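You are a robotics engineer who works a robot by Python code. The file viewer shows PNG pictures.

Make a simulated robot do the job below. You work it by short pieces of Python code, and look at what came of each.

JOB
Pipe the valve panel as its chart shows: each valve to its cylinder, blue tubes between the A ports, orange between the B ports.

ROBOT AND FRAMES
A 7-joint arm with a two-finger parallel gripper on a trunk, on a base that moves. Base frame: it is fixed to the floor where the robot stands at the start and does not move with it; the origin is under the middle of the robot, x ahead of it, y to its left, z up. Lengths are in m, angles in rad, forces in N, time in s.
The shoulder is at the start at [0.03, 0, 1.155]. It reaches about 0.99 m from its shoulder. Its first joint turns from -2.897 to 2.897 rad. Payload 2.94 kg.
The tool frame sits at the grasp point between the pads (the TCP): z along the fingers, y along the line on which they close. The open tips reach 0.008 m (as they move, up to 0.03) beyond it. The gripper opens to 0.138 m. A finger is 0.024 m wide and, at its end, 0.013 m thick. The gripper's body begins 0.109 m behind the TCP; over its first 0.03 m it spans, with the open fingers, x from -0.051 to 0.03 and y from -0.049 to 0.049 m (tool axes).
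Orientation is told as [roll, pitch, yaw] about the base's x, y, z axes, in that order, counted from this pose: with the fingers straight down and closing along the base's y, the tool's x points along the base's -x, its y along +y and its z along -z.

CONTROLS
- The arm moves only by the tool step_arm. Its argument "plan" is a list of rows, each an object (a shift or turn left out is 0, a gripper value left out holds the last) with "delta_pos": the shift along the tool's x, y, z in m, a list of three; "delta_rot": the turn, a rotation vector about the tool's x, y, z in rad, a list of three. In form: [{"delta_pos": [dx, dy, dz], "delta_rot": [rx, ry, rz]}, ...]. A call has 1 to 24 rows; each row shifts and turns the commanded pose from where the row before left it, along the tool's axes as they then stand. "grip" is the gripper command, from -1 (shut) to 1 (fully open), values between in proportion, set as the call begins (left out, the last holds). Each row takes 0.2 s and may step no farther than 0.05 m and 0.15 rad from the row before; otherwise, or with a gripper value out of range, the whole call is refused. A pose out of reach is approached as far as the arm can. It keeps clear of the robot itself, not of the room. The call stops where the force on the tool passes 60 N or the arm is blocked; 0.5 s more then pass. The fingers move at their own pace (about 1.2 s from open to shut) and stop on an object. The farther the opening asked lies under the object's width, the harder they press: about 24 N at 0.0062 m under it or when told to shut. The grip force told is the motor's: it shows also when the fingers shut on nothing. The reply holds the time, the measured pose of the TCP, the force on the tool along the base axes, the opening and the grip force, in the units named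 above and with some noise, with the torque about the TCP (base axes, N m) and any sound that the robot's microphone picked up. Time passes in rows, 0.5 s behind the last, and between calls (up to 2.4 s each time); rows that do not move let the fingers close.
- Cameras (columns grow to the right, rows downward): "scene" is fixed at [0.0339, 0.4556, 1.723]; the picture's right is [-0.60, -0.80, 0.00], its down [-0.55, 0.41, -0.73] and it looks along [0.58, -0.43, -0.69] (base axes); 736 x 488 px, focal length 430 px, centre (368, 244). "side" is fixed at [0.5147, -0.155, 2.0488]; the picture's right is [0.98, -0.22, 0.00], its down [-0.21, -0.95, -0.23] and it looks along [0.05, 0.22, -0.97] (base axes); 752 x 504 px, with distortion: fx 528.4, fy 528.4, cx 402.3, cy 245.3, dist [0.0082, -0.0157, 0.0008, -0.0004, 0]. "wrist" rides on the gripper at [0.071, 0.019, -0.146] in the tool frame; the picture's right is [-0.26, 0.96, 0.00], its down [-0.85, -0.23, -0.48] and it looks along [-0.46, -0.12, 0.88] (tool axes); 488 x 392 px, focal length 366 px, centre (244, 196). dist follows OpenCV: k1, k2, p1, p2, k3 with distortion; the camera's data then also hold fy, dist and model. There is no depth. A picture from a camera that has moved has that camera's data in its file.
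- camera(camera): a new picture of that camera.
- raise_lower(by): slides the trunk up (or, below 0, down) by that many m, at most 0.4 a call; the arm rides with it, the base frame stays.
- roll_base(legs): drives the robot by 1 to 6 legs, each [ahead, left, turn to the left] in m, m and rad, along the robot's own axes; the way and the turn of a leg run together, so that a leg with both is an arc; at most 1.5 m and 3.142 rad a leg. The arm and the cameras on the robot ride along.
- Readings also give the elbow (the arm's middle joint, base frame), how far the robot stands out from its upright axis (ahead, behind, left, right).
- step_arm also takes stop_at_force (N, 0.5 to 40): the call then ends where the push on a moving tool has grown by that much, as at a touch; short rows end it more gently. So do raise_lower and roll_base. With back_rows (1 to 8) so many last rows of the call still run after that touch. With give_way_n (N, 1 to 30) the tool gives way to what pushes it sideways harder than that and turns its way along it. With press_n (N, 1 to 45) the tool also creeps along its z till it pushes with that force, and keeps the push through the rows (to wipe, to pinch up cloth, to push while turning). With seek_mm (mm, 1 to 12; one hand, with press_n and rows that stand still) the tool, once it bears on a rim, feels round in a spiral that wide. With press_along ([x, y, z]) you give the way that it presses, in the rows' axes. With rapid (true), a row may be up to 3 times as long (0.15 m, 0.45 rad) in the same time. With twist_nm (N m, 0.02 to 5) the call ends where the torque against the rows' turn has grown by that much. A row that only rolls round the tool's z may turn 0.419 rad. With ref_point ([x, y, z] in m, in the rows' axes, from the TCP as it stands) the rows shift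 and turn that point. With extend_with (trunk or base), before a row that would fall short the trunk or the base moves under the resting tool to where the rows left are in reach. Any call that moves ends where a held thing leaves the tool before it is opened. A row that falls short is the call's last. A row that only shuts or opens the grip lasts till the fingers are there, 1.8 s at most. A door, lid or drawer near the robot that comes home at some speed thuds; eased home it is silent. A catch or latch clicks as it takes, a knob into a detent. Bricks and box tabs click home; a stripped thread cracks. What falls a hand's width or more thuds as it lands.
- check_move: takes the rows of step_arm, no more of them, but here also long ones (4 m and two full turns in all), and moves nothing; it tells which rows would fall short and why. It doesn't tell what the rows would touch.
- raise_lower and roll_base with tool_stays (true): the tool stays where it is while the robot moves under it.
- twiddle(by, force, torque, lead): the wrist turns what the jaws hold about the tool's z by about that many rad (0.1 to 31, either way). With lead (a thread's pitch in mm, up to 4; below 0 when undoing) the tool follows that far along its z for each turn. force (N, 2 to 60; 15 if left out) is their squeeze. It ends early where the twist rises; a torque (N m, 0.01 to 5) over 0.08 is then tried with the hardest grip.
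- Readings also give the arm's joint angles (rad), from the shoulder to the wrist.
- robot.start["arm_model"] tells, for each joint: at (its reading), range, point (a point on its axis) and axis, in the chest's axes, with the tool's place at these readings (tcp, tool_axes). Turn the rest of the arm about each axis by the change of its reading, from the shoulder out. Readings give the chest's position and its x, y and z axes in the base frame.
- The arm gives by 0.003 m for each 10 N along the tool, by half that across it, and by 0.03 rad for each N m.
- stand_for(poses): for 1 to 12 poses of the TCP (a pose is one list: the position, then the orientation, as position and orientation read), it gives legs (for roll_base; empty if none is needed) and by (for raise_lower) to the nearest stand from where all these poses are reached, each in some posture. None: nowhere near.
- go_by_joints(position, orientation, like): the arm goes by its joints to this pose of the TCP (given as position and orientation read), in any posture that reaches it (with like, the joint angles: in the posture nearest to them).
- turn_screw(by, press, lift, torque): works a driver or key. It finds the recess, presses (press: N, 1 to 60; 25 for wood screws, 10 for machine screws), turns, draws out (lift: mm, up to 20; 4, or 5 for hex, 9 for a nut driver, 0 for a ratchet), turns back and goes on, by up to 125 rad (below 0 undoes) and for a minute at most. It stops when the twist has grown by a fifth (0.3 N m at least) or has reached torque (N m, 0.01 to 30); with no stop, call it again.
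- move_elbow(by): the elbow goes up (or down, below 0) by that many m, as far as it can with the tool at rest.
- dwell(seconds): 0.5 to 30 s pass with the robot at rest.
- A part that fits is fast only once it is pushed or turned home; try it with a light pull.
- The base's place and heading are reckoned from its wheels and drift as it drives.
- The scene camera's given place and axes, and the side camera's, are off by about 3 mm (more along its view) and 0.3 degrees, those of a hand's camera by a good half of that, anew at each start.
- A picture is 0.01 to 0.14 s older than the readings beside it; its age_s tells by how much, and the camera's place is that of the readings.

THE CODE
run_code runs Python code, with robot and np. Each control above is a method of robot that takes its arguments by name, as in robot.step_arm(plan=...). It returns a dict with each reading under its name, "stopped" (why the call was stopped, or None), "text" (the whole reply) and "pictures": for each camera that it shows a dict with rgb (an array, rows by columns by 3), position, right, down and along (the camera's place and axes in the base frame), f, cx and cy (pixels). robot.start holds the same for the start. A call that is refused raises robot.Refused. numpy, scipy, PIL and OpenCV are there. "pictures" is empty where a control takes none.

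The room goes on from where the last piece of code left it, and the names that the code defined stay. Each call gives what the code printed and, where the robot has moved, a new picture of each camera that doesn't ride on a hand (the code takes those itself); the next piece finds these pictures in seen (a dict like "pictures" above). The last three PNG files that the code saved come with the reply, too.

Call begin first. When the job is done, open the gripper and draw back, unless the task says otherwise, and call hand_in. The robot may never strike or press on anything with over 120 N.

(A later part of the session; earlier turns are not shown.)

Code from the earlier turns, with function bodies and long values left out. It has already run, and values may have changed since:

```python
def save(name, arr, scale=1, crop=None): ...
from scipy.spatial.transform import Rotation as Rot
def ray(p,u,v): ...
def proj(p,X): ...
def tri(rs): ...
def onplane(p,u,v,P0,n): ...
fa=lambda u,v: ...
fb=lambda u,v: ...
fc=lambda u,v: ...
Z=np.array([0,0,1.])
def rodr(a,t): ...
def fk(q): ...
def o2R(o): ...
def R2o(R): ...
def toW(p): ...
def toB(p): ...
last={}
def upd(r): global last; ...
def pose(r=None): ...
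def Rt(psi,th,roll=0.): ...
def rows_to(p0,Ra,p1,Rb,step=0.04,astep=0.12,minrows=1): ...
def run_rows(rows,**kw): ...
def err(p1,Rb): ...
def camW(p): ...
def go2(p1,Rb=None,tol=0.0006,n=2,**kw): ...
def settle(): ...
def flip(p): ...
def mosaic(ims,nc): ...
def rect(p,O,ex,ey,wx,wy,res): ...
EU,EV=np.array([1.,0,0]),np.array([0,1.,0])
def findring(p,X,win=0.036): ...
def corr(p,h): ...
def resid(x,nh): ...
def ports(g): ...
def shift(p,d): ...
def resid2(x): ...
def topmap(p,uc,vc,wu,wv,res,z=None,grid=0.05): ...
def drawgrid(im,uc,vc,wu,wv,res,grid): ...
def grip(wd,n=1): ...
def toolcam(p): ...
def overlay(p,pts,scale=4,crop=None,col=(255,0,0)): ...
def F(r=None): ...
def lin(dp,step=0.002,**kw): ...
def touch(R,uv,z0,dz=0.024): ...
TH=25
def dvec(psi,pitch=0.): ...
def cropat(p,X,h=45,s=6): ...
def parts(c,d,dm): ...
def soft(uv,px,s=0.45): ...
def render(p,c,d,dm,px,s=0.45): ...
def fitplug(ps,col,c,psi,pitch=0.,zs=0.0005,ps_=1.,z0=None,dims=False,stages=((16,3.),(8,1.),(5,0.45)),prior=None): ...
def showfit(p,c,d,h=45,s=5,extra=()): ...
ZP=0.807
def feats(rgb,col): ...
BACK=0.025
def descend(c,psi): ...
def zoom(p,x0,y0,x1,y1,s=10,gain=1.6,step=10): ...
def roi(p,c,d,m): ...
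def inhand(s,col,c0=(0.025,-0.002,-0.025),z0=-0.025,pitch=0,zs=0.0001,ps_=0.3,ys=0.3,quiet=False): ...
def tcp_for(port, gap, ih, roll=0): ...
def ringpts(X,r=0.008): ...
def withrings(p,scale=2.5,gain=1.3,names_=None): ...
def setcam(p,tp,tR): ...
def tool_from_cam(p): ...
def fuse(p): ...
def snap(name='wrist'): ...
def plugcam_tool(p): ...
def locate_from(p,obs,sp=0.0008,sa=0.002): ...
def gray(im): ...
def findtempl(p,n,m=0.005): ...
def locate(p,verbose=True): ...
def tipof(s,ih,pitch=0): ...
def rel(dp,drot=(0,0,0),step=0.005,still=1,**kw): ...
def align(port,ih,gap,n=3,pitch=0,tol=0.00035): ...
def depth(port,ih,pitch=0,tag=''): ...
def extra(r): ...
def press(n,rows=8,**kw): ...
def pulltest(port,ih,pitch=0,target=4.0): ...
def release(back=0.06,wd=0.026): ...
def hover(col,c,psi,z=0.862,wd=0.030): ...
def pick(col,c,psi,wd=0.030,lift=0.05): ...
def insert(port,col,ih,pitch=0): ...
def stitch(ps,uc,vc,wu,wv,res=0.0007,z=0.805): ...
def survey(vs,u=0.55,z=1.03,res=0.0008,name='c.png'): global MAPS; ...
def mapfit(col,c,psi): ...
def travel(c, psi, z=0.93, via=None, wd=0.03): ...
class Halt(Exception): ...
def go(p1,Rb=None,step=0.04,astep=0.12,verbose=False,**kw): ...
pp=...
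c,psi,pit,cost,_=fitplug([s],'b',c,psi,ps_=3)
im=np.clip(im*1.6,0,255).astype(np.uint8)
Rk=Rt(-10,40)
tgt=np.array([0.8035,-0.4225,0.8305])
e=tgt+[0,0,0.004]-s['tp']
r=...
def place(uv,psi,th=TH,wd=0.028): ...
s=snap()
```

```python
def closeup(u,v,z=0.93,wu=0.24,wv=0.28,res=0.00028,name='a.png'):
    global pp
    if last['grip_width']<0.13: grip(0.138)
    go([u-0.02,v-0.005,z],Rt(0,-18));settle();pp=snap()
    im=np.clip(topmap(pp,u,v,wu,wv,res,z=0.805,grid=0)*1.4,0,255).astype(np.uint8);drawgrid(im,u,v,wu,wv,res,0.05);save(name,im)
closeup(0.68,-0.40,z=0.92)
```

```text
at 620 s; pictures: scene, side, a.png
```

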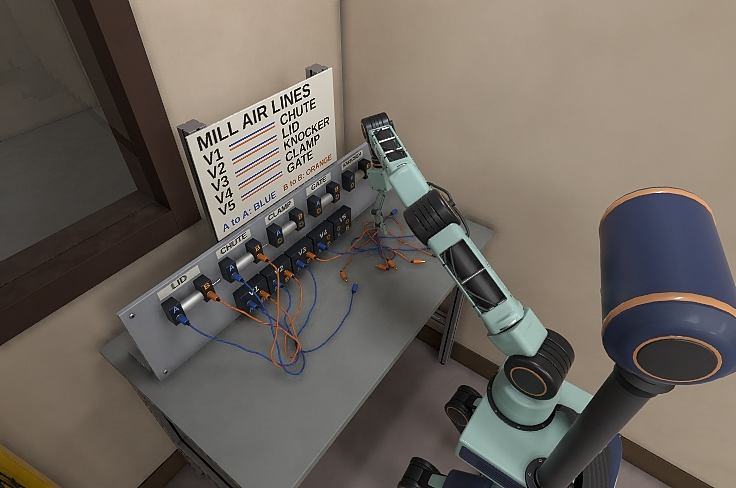

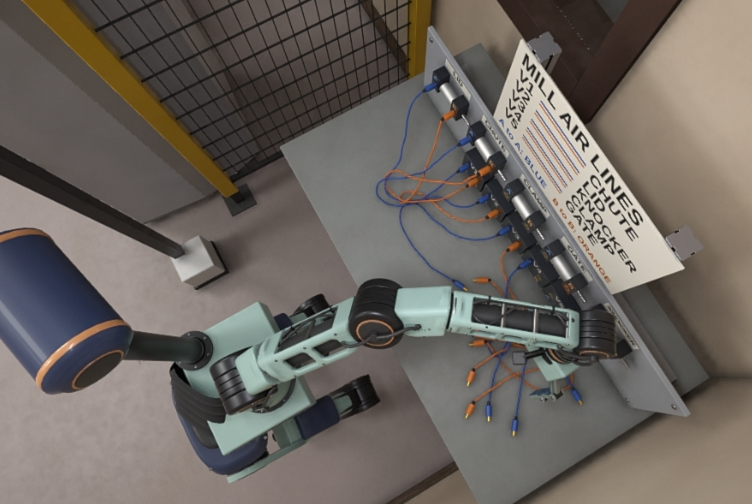

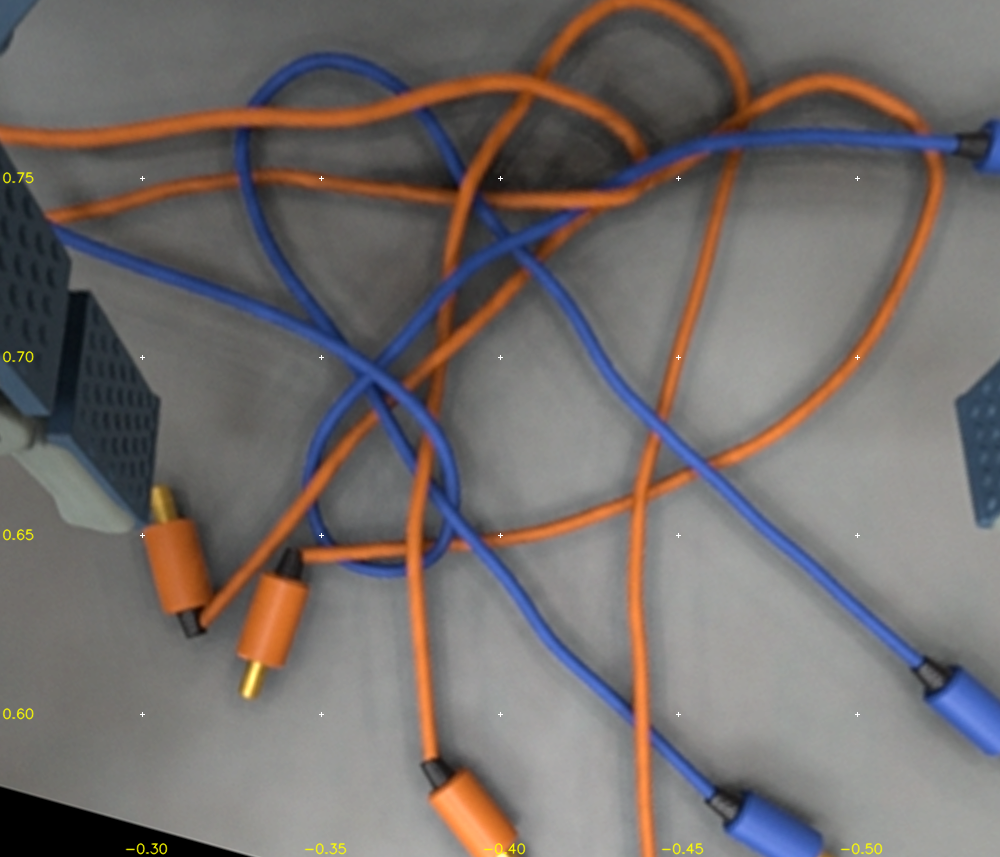

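```python
c,psi=mapfit('b',[0.594,-0.54],-125)
go([0.62,-0.47,0.97],Rt(-40,0),grip=-0.594)
travel(c,psi,z=0.91,via=[-80],wd=0.028)
ih=pick('b',c,psi,wd=0.028)
if ih is not None:
    go([0.65,-0.49,0.93],Rt(-85,TH),astep=0.08,step=0.02)
    go([0.69,-0.41,0.945],Rt(-25,TH),astep=0.08,step=0.02);print(F())
    go([0.715,-0.335,0.92],Rt(0,TH),astep=0.08,step=0.015);print(F())
    go([0.735,-0.328,0.895],Rt(0,TH),astep=0.08,step=0.015)
    settle();print(F(),last['joint angles'])
    if np.linalg.norm(F())<2:
        ok=insert('V5A','b',ih);print(ok)
        if ok: survey([-0.25,-0.45],z=1.0,u=0.58,res=0.0006)
```

```text
mapfit [ 0.5931 -0.5412  0.8073] -130.6 0.1 0.035
plug [ 0.5932 -0.5402  0.8067] -130.8 0.6 cost 0.054 q [-0.169, 1.162, -1.438, 1.283, 0.735, 1.414, 1.225]
 low [-0.1  0.7 -2.9] [-0.2 -0.1 -0.6] pitch 0.7 cost 0.058
 down True z 0.8313 open fit [ 23.4  -0.3 -24.5] -0.1 -0.2 0.077
inhand [ 22.5   -0.72 -24.46] yaw 0.1 pitch 0.1 cost 0.093 w 0.013
[-0.0362  0.2207 -0.1   ]
[-0.3162 -0.0066 -0.2   ]
[ 0.0711 -0.0744 -0.19  ] [-0.269, 0.503, -0.829, 1.684, 0.768, 0.827, -0.881]
inhand [ 22.52  -0.76 -24.43] yaw -0.3 pitch 1.2 cost 0.137 w 0.0132
 align 3 [ 9.03 -0.5   0.92] [ 0.    0.2  -0.42]
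 align 3 [ 0.12  0.24 -0.08] [-0.    0.19  0.03]
  touch tip-port mm [ 3.52  0.33 -0.06] F [-1.  -0.1 -0.6] T [-0.01, 0.03, -0.04] w 0.0132 n 4
  press 16 heard: snap | stops so far: 1
  pressed tip-port mm [11.26  0.24  0.02] F [-10.    1.6   2.2] T [-0.07, 0.31, 0.06] w 0.0132 n 4
inhand [ 21.6   -0.5  -24.41] yaw 0.1 pitch 0.4 cost 0.127 w 0.0132
  pulled tip-port mm [11.24  0.28  0.05] F [ 4.9 -0.1  1.4] T [0.05, -0.13, 0.0] w 0.0132 n 4
  released [ 0.8  1.2 -0.6] stops so far: 1
True
at 666 s; pictures: scene, side, a.png, b.png, c.png
```

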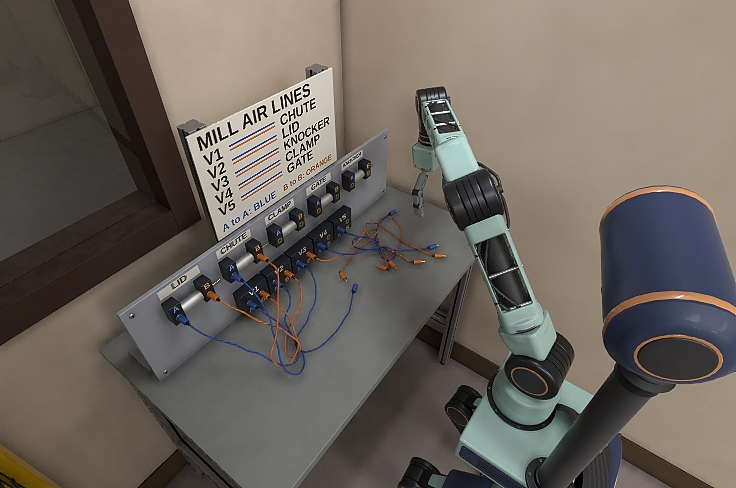

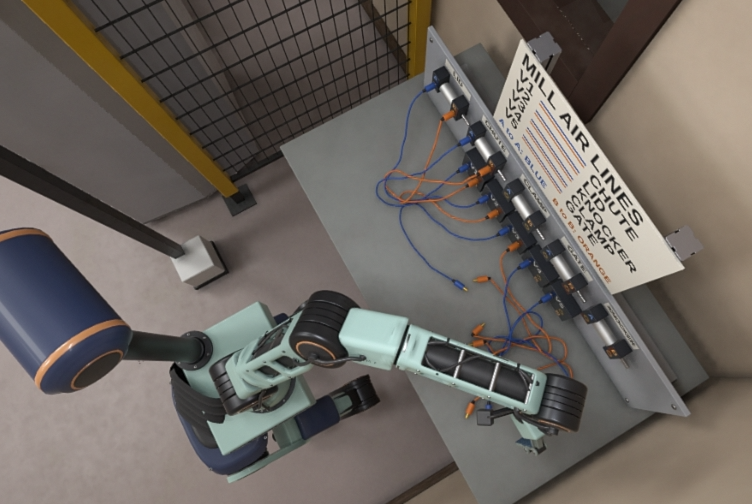

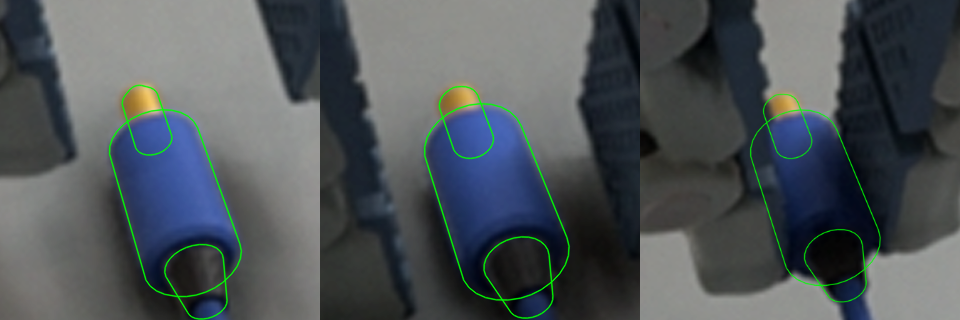

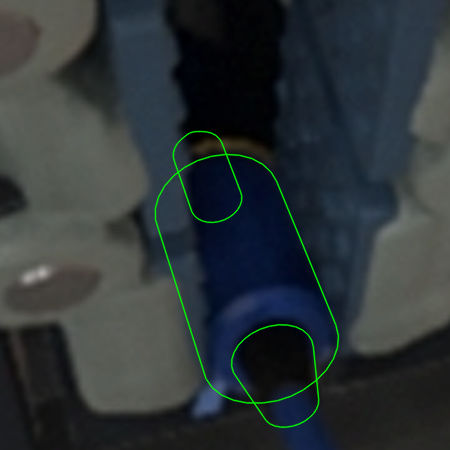

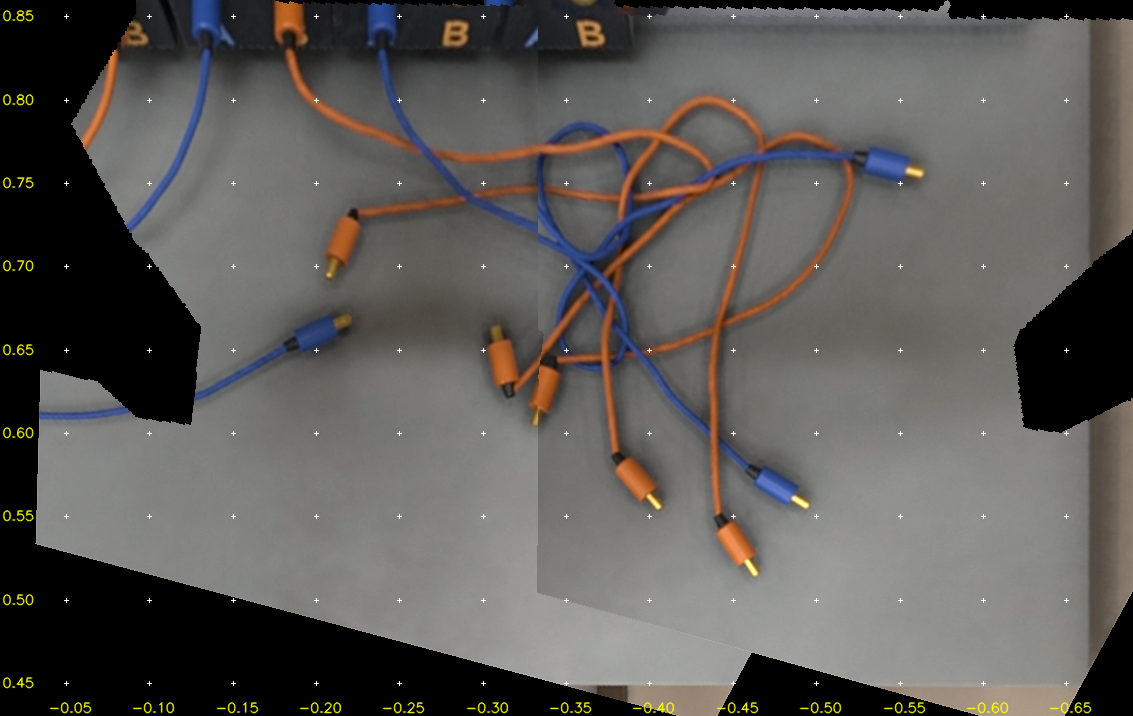

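```python
def nudge_pick(col,c,psi,back=0.0135,wd=0.022,dl=0.0,lift=0.03,gpsi=None):
    global BACK
    B0=BACK;BACK=back
    try:
        c2,psi2,cost,s=hover(col,c,psi,wd=0.03)
        if cost>0.45 or np.linalg.norm(c2[:2]-np.array(c[:2]))>0.008: c2,psi2=np.array([c[0],c[1],ZP]),psi;print('using map fit')
        g=psi2 if gpsi is None else gpsi
        grip(wd)
        p=c2-dvec(psi2)*(back-0.0114)-dvec(g)*0.0114+dvec(g+90)*dl;p[2]=0.846
        go2(p,Rt(g,TH),step=0.008,tol=0.001,n=1)
        r=lin([0,0,-0.02],0.001,stop_at_force=2.5);s=snap();print(' down',bool(r['stopped']),s['tp'])
        im1=flip(s)[130:330,140:360]
        grip(0.0,2);rel([0,0,lift],step=0.008);s=snap();print('w',last['grip_width'],F())
        save('a.png',np.hstack([im1,flip(s)[130:330,140:360]]),2)
    finally: BACK=B0
    return last['grip_width']
c,psi=mapfit('o',[0.655,-0.308],10)
go([0.63,-0.33,0.96],Rt(5,10),grip=-0.565)
travel(c,psi,z=0.90,wd=0.03)
wd_=nudge_pick('o',c,psi)
```

```text
mapfit [ 0.6526 -0.3087  0.8076] 14.5 1.4 0.146
plug [ 0.6503 -0.309   0.8093] 13.3 1.3 cost 0.108 q [-0.216, 0.3, -0.773, 2.012, 0.798, 0.738, -1.311]
 down True [ 0.6378 -0.3109  0.8352]
w 0.0131 [-0.2141 -0.3524  0.1   ]
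at 677 s; pictures: scene, side, a.png
```

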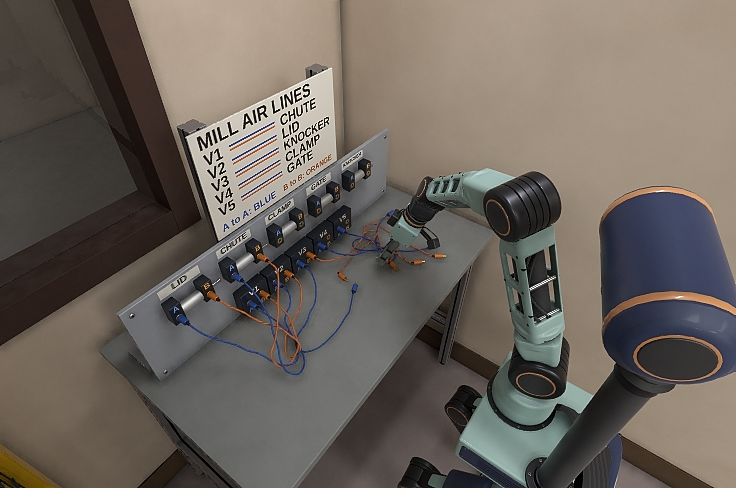

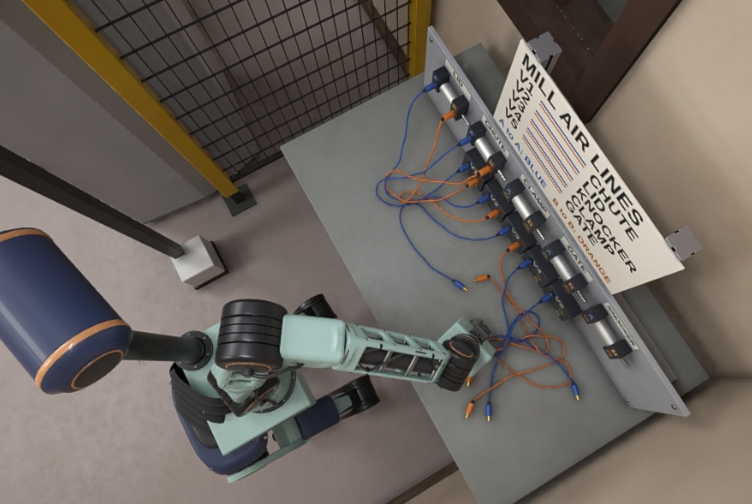

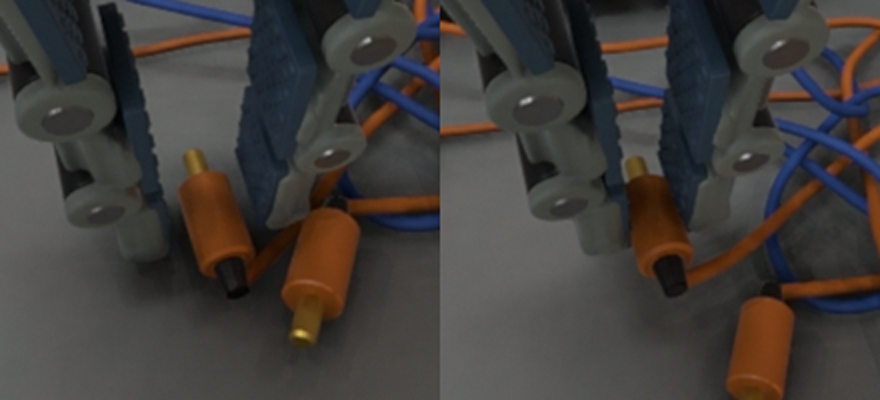

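```python
go([0.655,-0.295,0.868],Rt(45,TH),astep=0.07,step=0.01)
go([0.668,-0.270,0.86],Rt(80,TH),astep=0.07,step=0.01);print(F())
place([0.668,-0.268],80,wd=0.03)
s=snap();c,psi,pit,cost,_=fitplug([s],'o',[0.670,-0.256,ZP],80,ps_=3);print(c,psi,pit,cost)
save('a.png',flip(s),1.6)
```

```text
[-0.2272  0.28    0.2   ]
placed True [ 0.6678 -0.2678  0.8336]
[ 0.6704 -0.26    0.8055] 72.02884677660596 -52.31500302523017 94.98090083109733
at 688 s; pictures: scene, side, a.png
```

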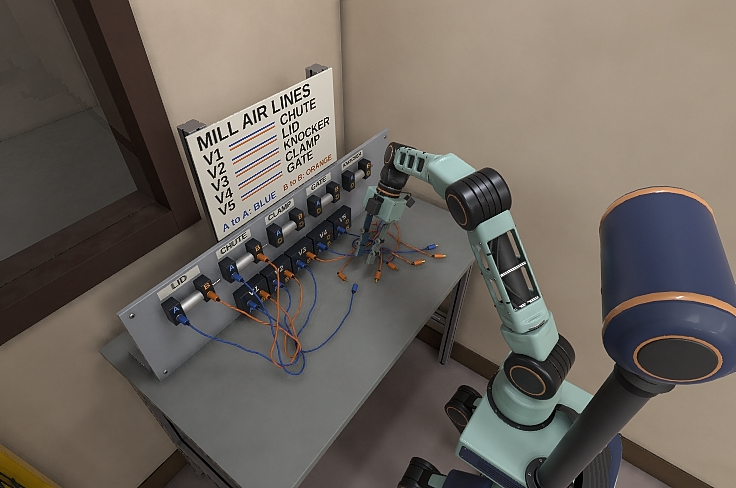

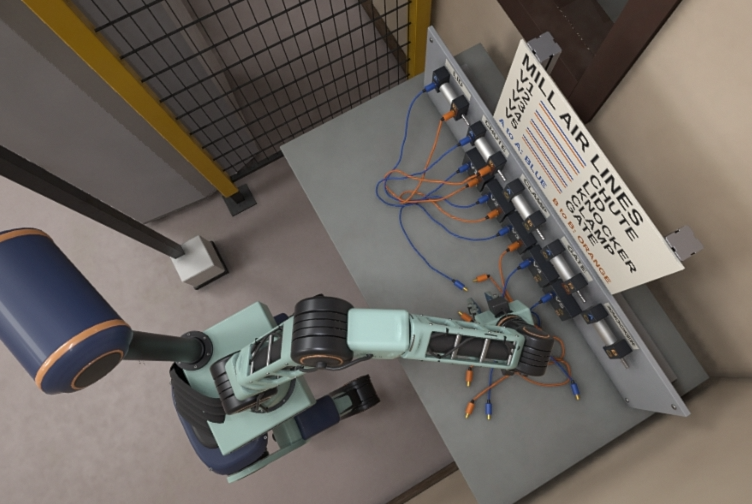

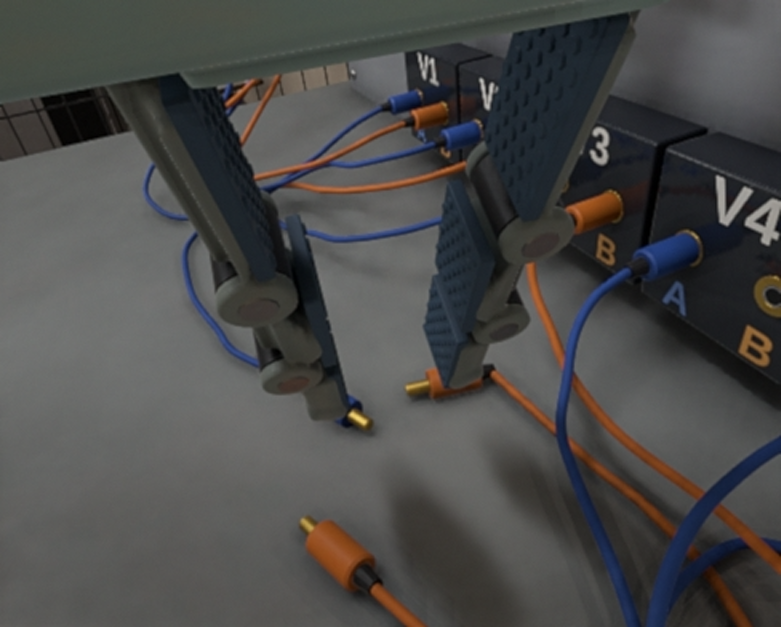

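```python
def pix(s,x,y,sc,z=ZP): return onplane(s,487-((x+.5)/sc-.5),391-((y+.5)/sc-.5),[0,0,z],Z)
a=pix(s,319,535,1.6);b=pix(s,366,577,1.6);psi=np.degrees(np.arctan2(*(a-b)[[1,0]]));print(a,psi)
c,psi,pit,cost,_=fitplug([s],'o',a,psi,ps_=3);print(c,psi,pit,cost)
travel(c,psi,z=0.89,wd=0.028)
ih=pick('o',c,psi,wd=0.028)
if ih is not None:
    go([0.68,-0.28,0.895],Rt(50,TH),astep=0.07,step=0.01);print(F())
    go([0.715,-0.28,0.90],Rt(0,TH),astep=0.07,step=0.01);print(F())
    go([0.74,-0.28,0.89],Rt(0,TH),astep=0.07,step=0.008)
    settle();print(F(),last['joint angles'])
    save('b.png',withrings(snap(),1.4))
```

```text
[ 0.6319 -0.2613  0.807 ] 112.91002922408526
[ 0.6319 -0.2613  0.8066] 110.20055379250512 -7.195242870464805 0.040486911523554985
plug [ 0.6235 -0.2653  0.8066] 116.5 -3.2 cost 0.069 q [0.152, 0.656, -0.41, 1.395, 0.513, 1.51, -2.578]
 low [ 1.8  1.  -4.1] [-0.   0.1 -0. ] pitch -3.2 cost 0.089
 low [-1.1  1.  -0.3] [-0.   0.1  0.2] pitch -3.2 cost 0.088
 down True z 0.8324 open fit [ 22.7  -0.5 -24.5] -0.5 -3.9 0.104
inhand [ 22.72  -0.82 -24.53] yaw 0.4 pitch -1.3 cost 0.144 w 0.0131
[-0.5237 -0.6751 -1.1   ]
[-0.2503 -0.1317 -0.4   ]
[-0.2391 -0.0619 -0.19  ] [-0.342, 0.449, -0.761, 1.749, 0.681, 0.728, -0.749]
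at 707 s; pictures: scene, side, a.png, b.png
```

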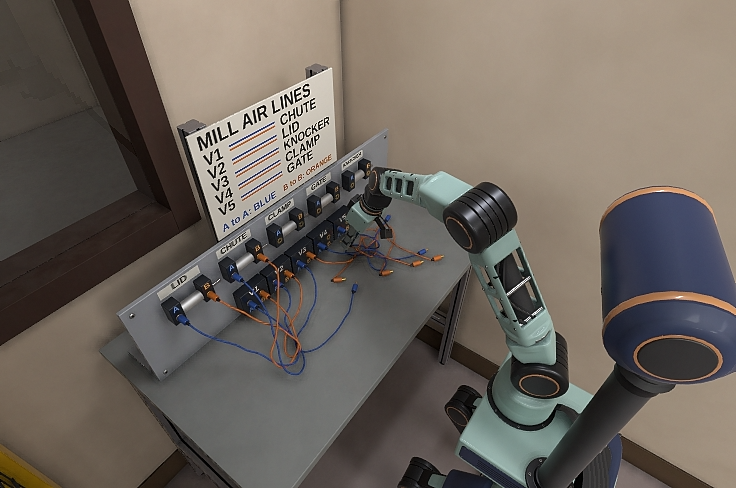

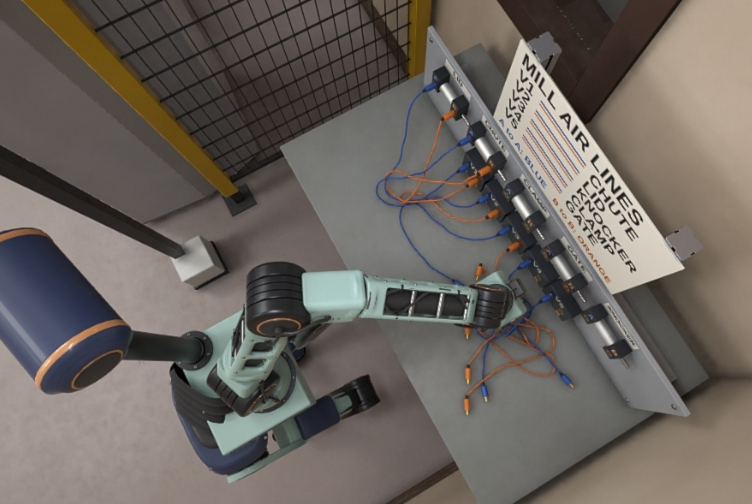

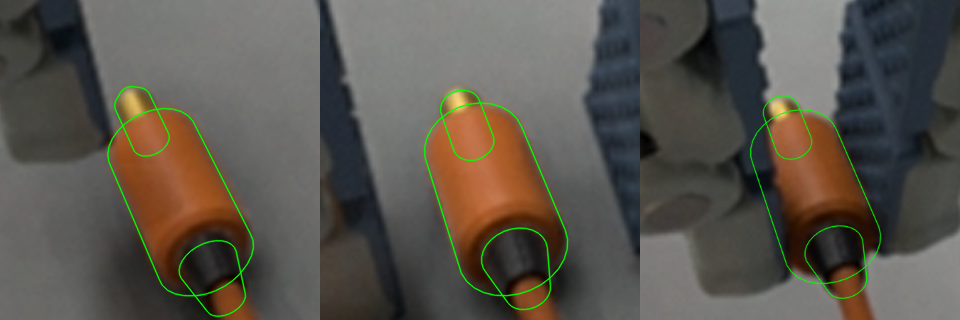

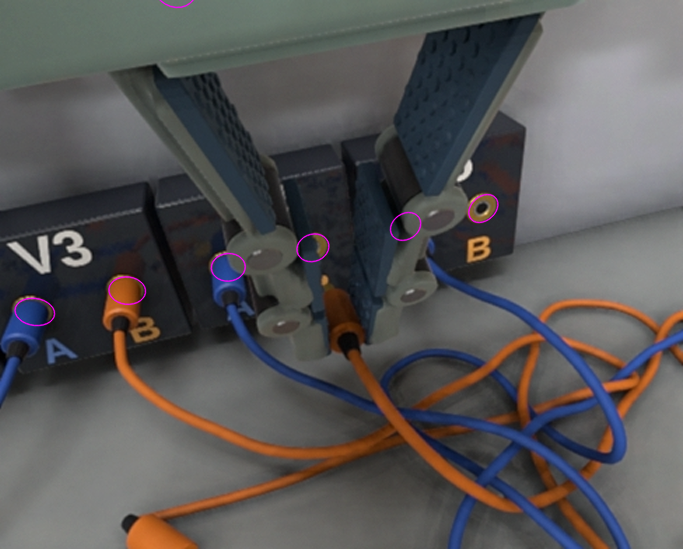

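```python
ok=insert('V4B','o',ih,pitch=-1.5);print(ok)
if ok: survey([-0.22,-0.36,-0.47],z=1.0,u=0.58,res=0.0005)
```

```text
inhand [ 22.95  -0.61 -24.45] yaw 0.7 pitch 0.2 cost 0.143 w 0.013
 align 2 [ 8.11 -1.29  0.4 ] [ 0.   -1.32 -0.02]
 align 2 [0.12 0.8  0.95] [ 0.   -0.47 -0.  ]
 align 2 [ 0.7  -0.41 -0.73] [ 0.    0.23 -0.03]
  touch tip-port mm [3.59 0.15 0.49] F [-0.8 -0.1 -0.5] T [-0.01, -0.04, 0.0] w 0.0127 n 2
  press 16 heard: snap | stops so far: 1
  pressed tip-port mm [12.1   0.04  0.02] F [-9.8 -0.1  2.5] T [-0.05, 0.15, 0.0] w 0.0127 n 3
inhand [ 22.64  -0.32 -24.38] yaw 1.0 pitch 0.2 cost 0.163 w 0.0127
  pulled tip-port mm [11.91  0.1   0.26] F [ 5.   0.4 -0.5] T [0.03, -0.11, 0.03] w 0.0127 n 3
  released [ 0.4 -0.3 -0.1] stops so far: 1
True
at 731 s; pictures: scene, side, b.png, c.png
```

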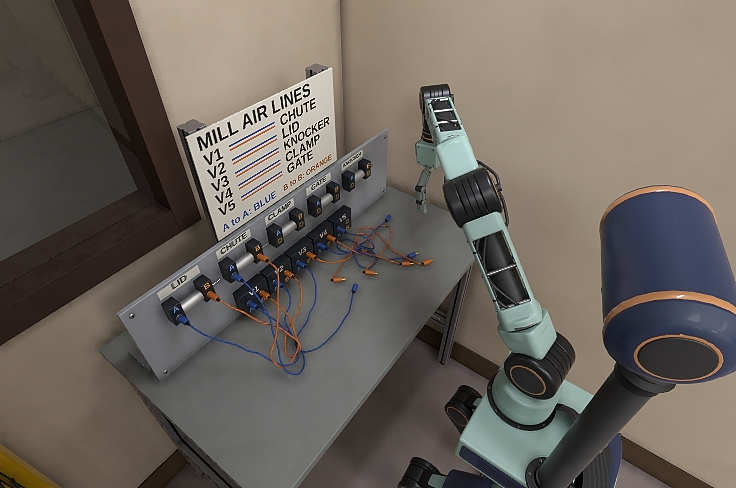

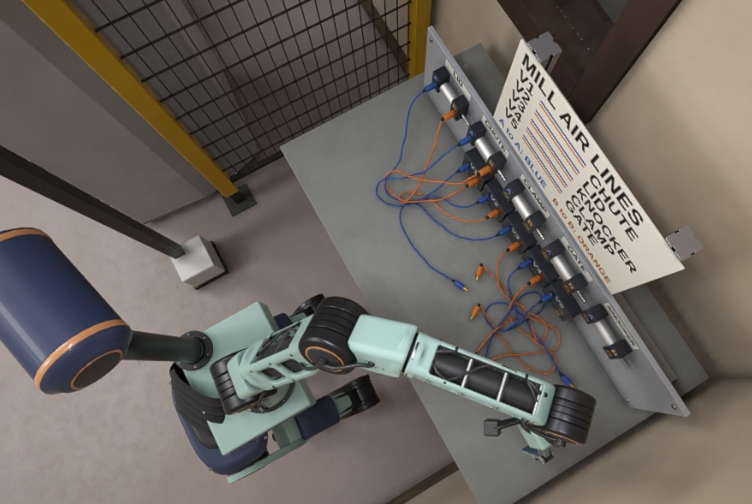

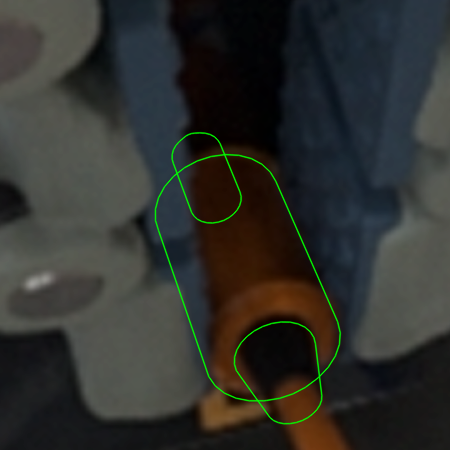

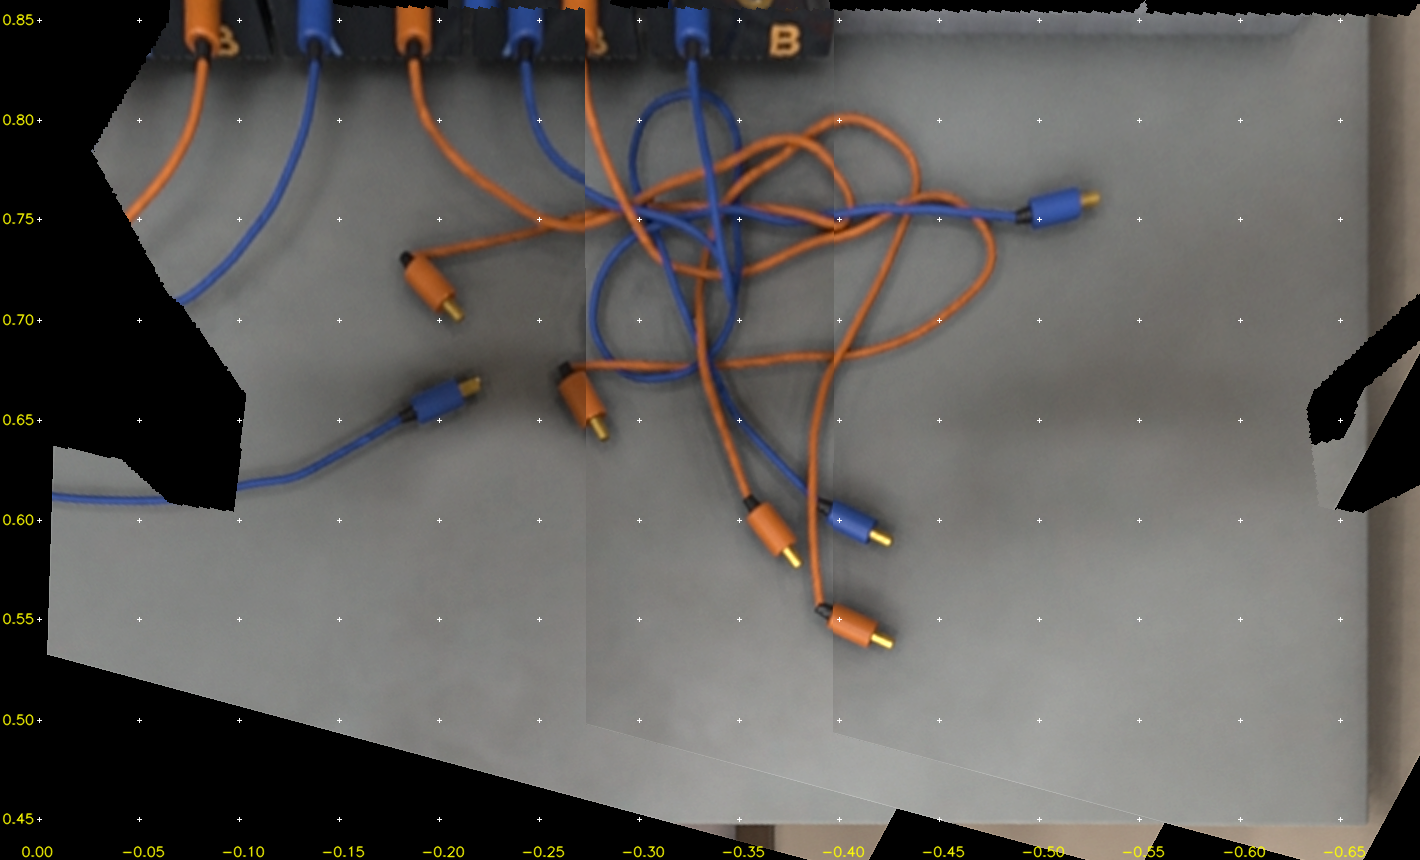

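```python
def grab(col,c,psi,g,behind=0.012,wd=0.026,lift=0.025,th=TH):
    c=np.array([c[0],c[1],ZP])
    def tcp(c,psi,z):
        p=c-dvec(psi)*behind-dvec(g)*0.0114;p[2]=z;return p
    if abs(last['grip_width']-0.034)>0.002: grip(0.034)
    go(tcp(c,psi,0.866),Rt(g,th),step=0.015,astep=0.08);settle();s=snap()
    c2,psi2,pit,cost,_=fitplug([s],col,c,psi,ps_=2);print('plug',c2,psi2,pit,cost)
    if cost>0.4 or np.linalg.norm(c2[:2]-c[:2])>0.01: c2,psi2=c,psi;print('using map fit')
    grip(wd)
    go2(tcp(c2,psi2,0.846),Rt(g,th),step=0.008,tol=0.001,n=1)
    r=lin([0,0,-0.02],0.001,stop_at_force=2.5);s=snap();print(' down',bool(r['stopped']),s['tp'])
    im1=flip(s)[130:330,140:360]
    grip(0.0,2);rel([0,0,lift],step=0.008);s=snap();print('w',last['grip_width'],F())
    save('a.png',np.hstack([im1,flip(s)[130:330,140:360]]),2)
    return last['grip_width']
def carry(p1,R1,lim=3.0,ds=0.02,da=12):
    p0,Ra=pose();p1=np.array(p1,float);rv=Rot.from_matrix(Ra.T@R1).as_rotvec()
    n=int(max(1,np.ceil(np.linalg.norm(p1-p0)/ds),np.ceil(np.degrees(np.linalg.norm(rv))/da)));fs=[]
    for i in range(1,n+1):
        go(p0+(p1-p0)*i/n,Ra@Rot.from_rotvec(rv*i/n).as_matrix(),step=0.01,astep=0.08)
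        f=np.linalg.norm(F())
        if f>lim*0.6: settle();f=np.linalg.norm(F())
        fs.append(round(float(f),1))
        if f>lim or last['grip_width']<0.003:
            print('carry halted',fs,F(),pose()[0],last['grip_width']);return False
    print('carry',fs);return True
c,psi=mapfit('o',[0.71,-0.203],-140)
go([0.64,-0.27,0.96],Rt(20,10),grip=-0.5)
go([0.69,-0.215,0.91],Rt(psi+180,TH))
wd_=grab('o',c,psi,psi+180)
if wd_>0.011:
    ok=carry([0.64,-0.15,0.862],Rt(-10,TH)) and carry([0.59,-0.11,0.858],Rt(-40,TH))
    save('b.png',snap('side')['rgb'][200:440,380:640],3)
```

```text
mapfit [ 0.7075 -0.2031  0.8075] -139.1 -3.2 0.089
plug [ 0.7067 -0.2056  0.8082] -138.64424922540692 -1.9880897538849225 0.0606672027462327
 down True [ 0.7089 -0.2049  0.8327]
w 0.013 [ 0.1745 -0.7871 -0.5   ]
carry [1.6, 0.5, 0.7, 1.3, 1.3]
carry [1.3, 1.2, 0.4, 0.6]
at 753 s; pictures: scene, side, a.png, b.png
```

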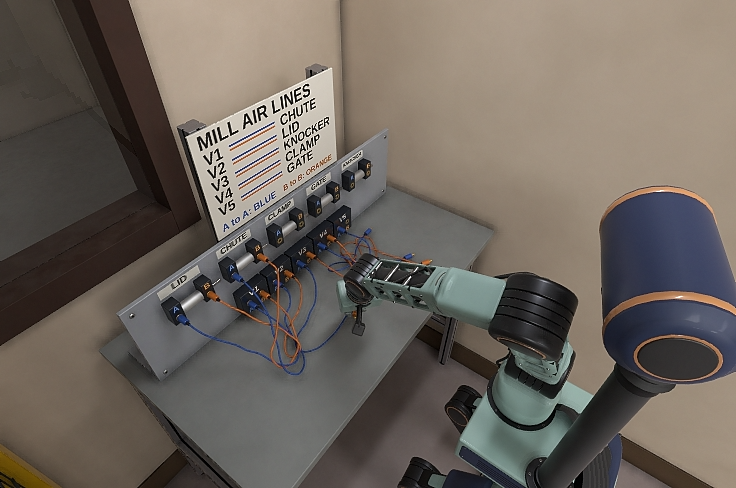

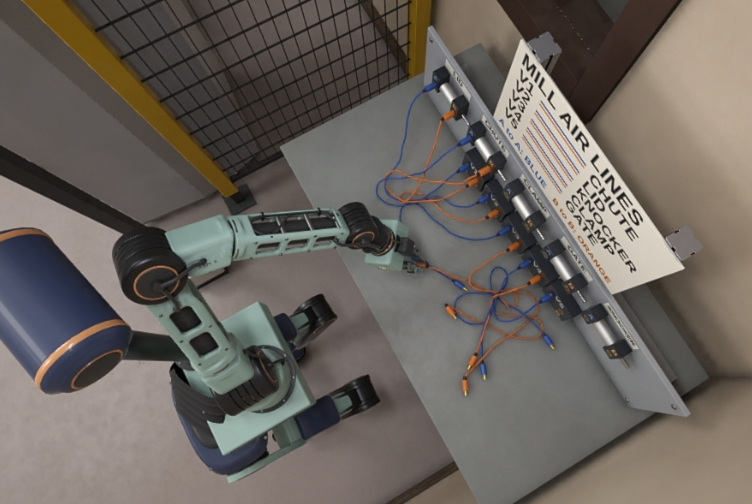

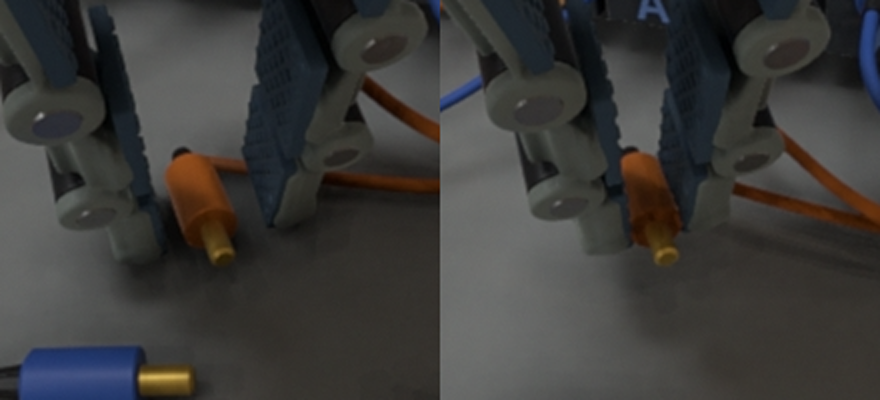

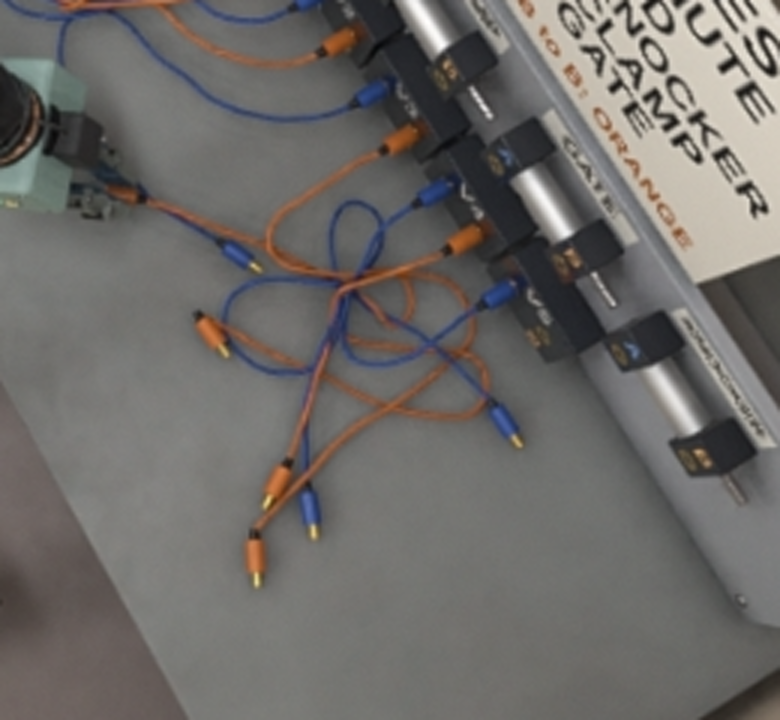

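```python
ok=carry([0.555,-0.03,0.855],Rt(-55,TH),lim=3.0,ds=0.012)
save('b.png',snap('side')['rgb'][200:440,380:640],3)
```

```text
carry [0.7, 1.3, 1.3, 1.0, 1.7, 0.7, 0.6, 1.8]
at 759 s; pictures: scene, side, b.png
```

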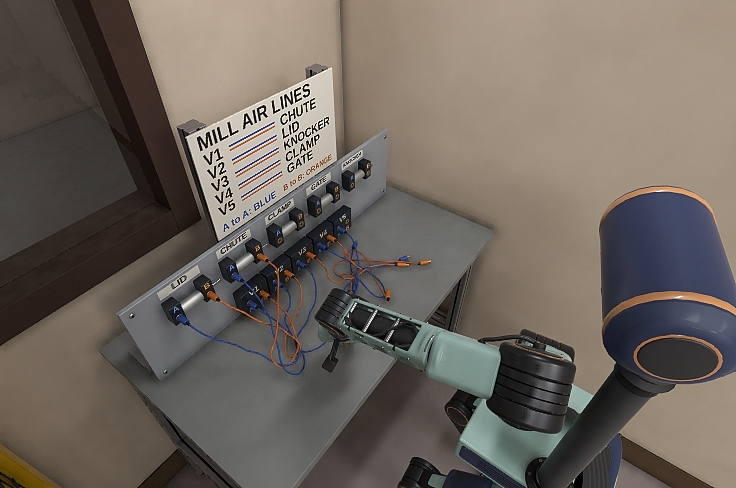

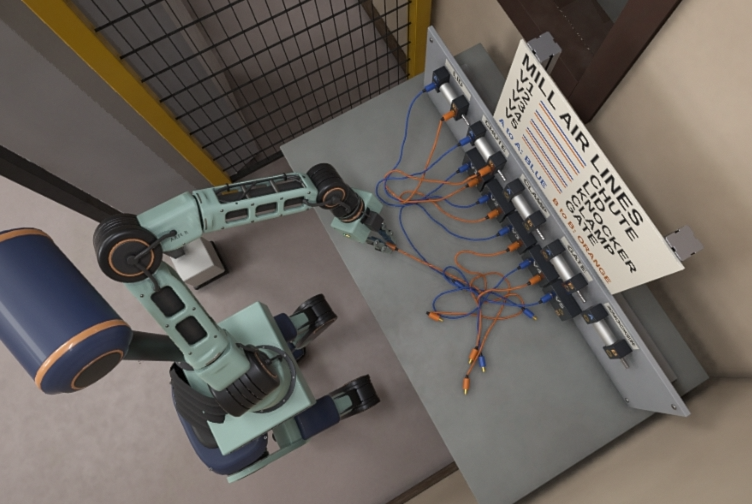

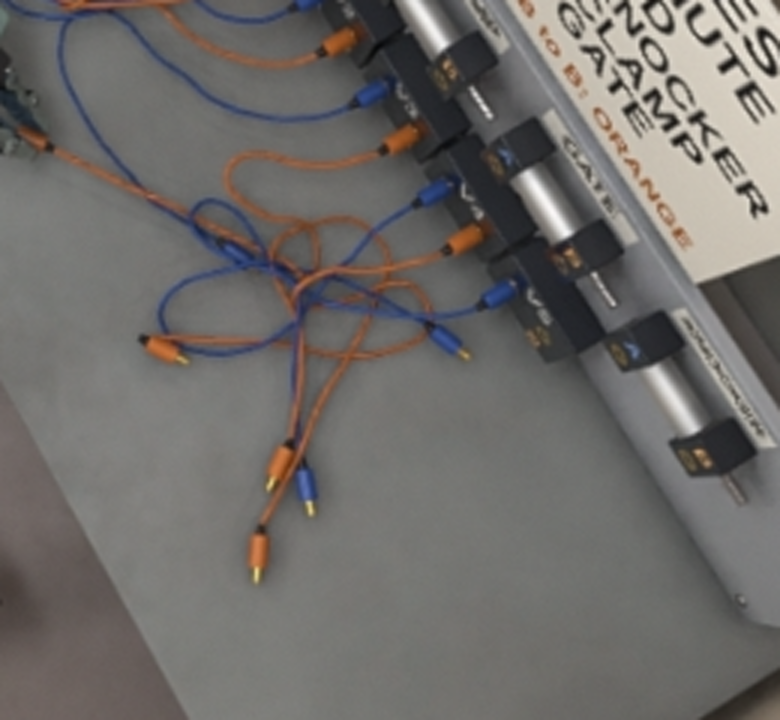

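```python
ok=carry([0.52,0.02,0.855],Rt(-55,TH),lim=3.3,ds=0.008)
save('b.png',snap('side')['rgb'][200:440,380:640],3)
```

```text
carry [1.3, 1.2, 0.4, 1.1, 1.4, 1.0, 1.2, 0.8]
at 766 s; pictures: scene, side, b.png
```

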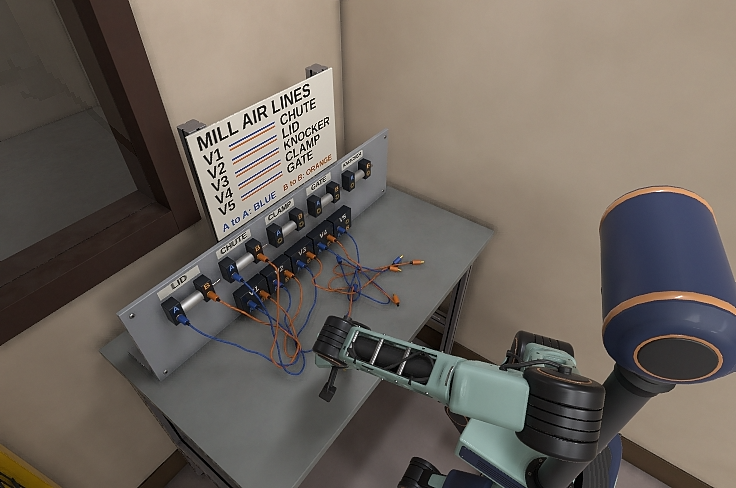

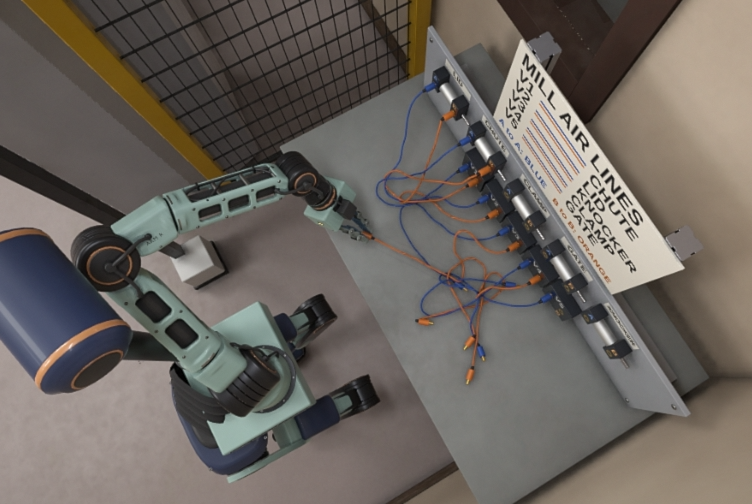

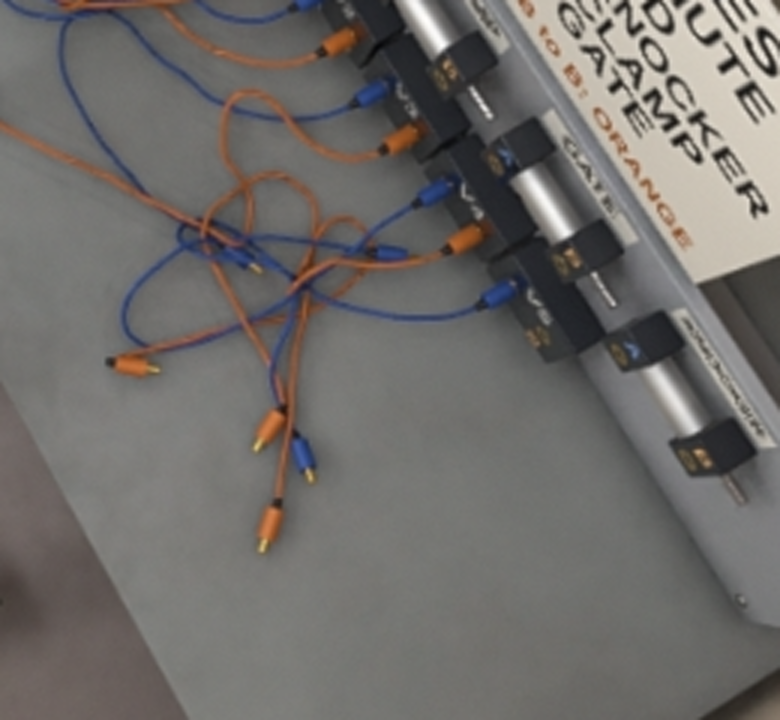

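```python
p,R=pose()
place([0.524,0.012],-55,wd=0.03)
go([0.58,-0.06,0.96],Rt(-25,5))
grip(0.138)
closeup(0.665,-0.25,z=0.93,wu=0.26,wv=0.32,res=0.00028)
save('b.png',flip(pp),1.6)
```

```text
placed True [0.5231 0.0117 0.8322]
at 777 s; pictures: scene, side, a.png, b.png
```

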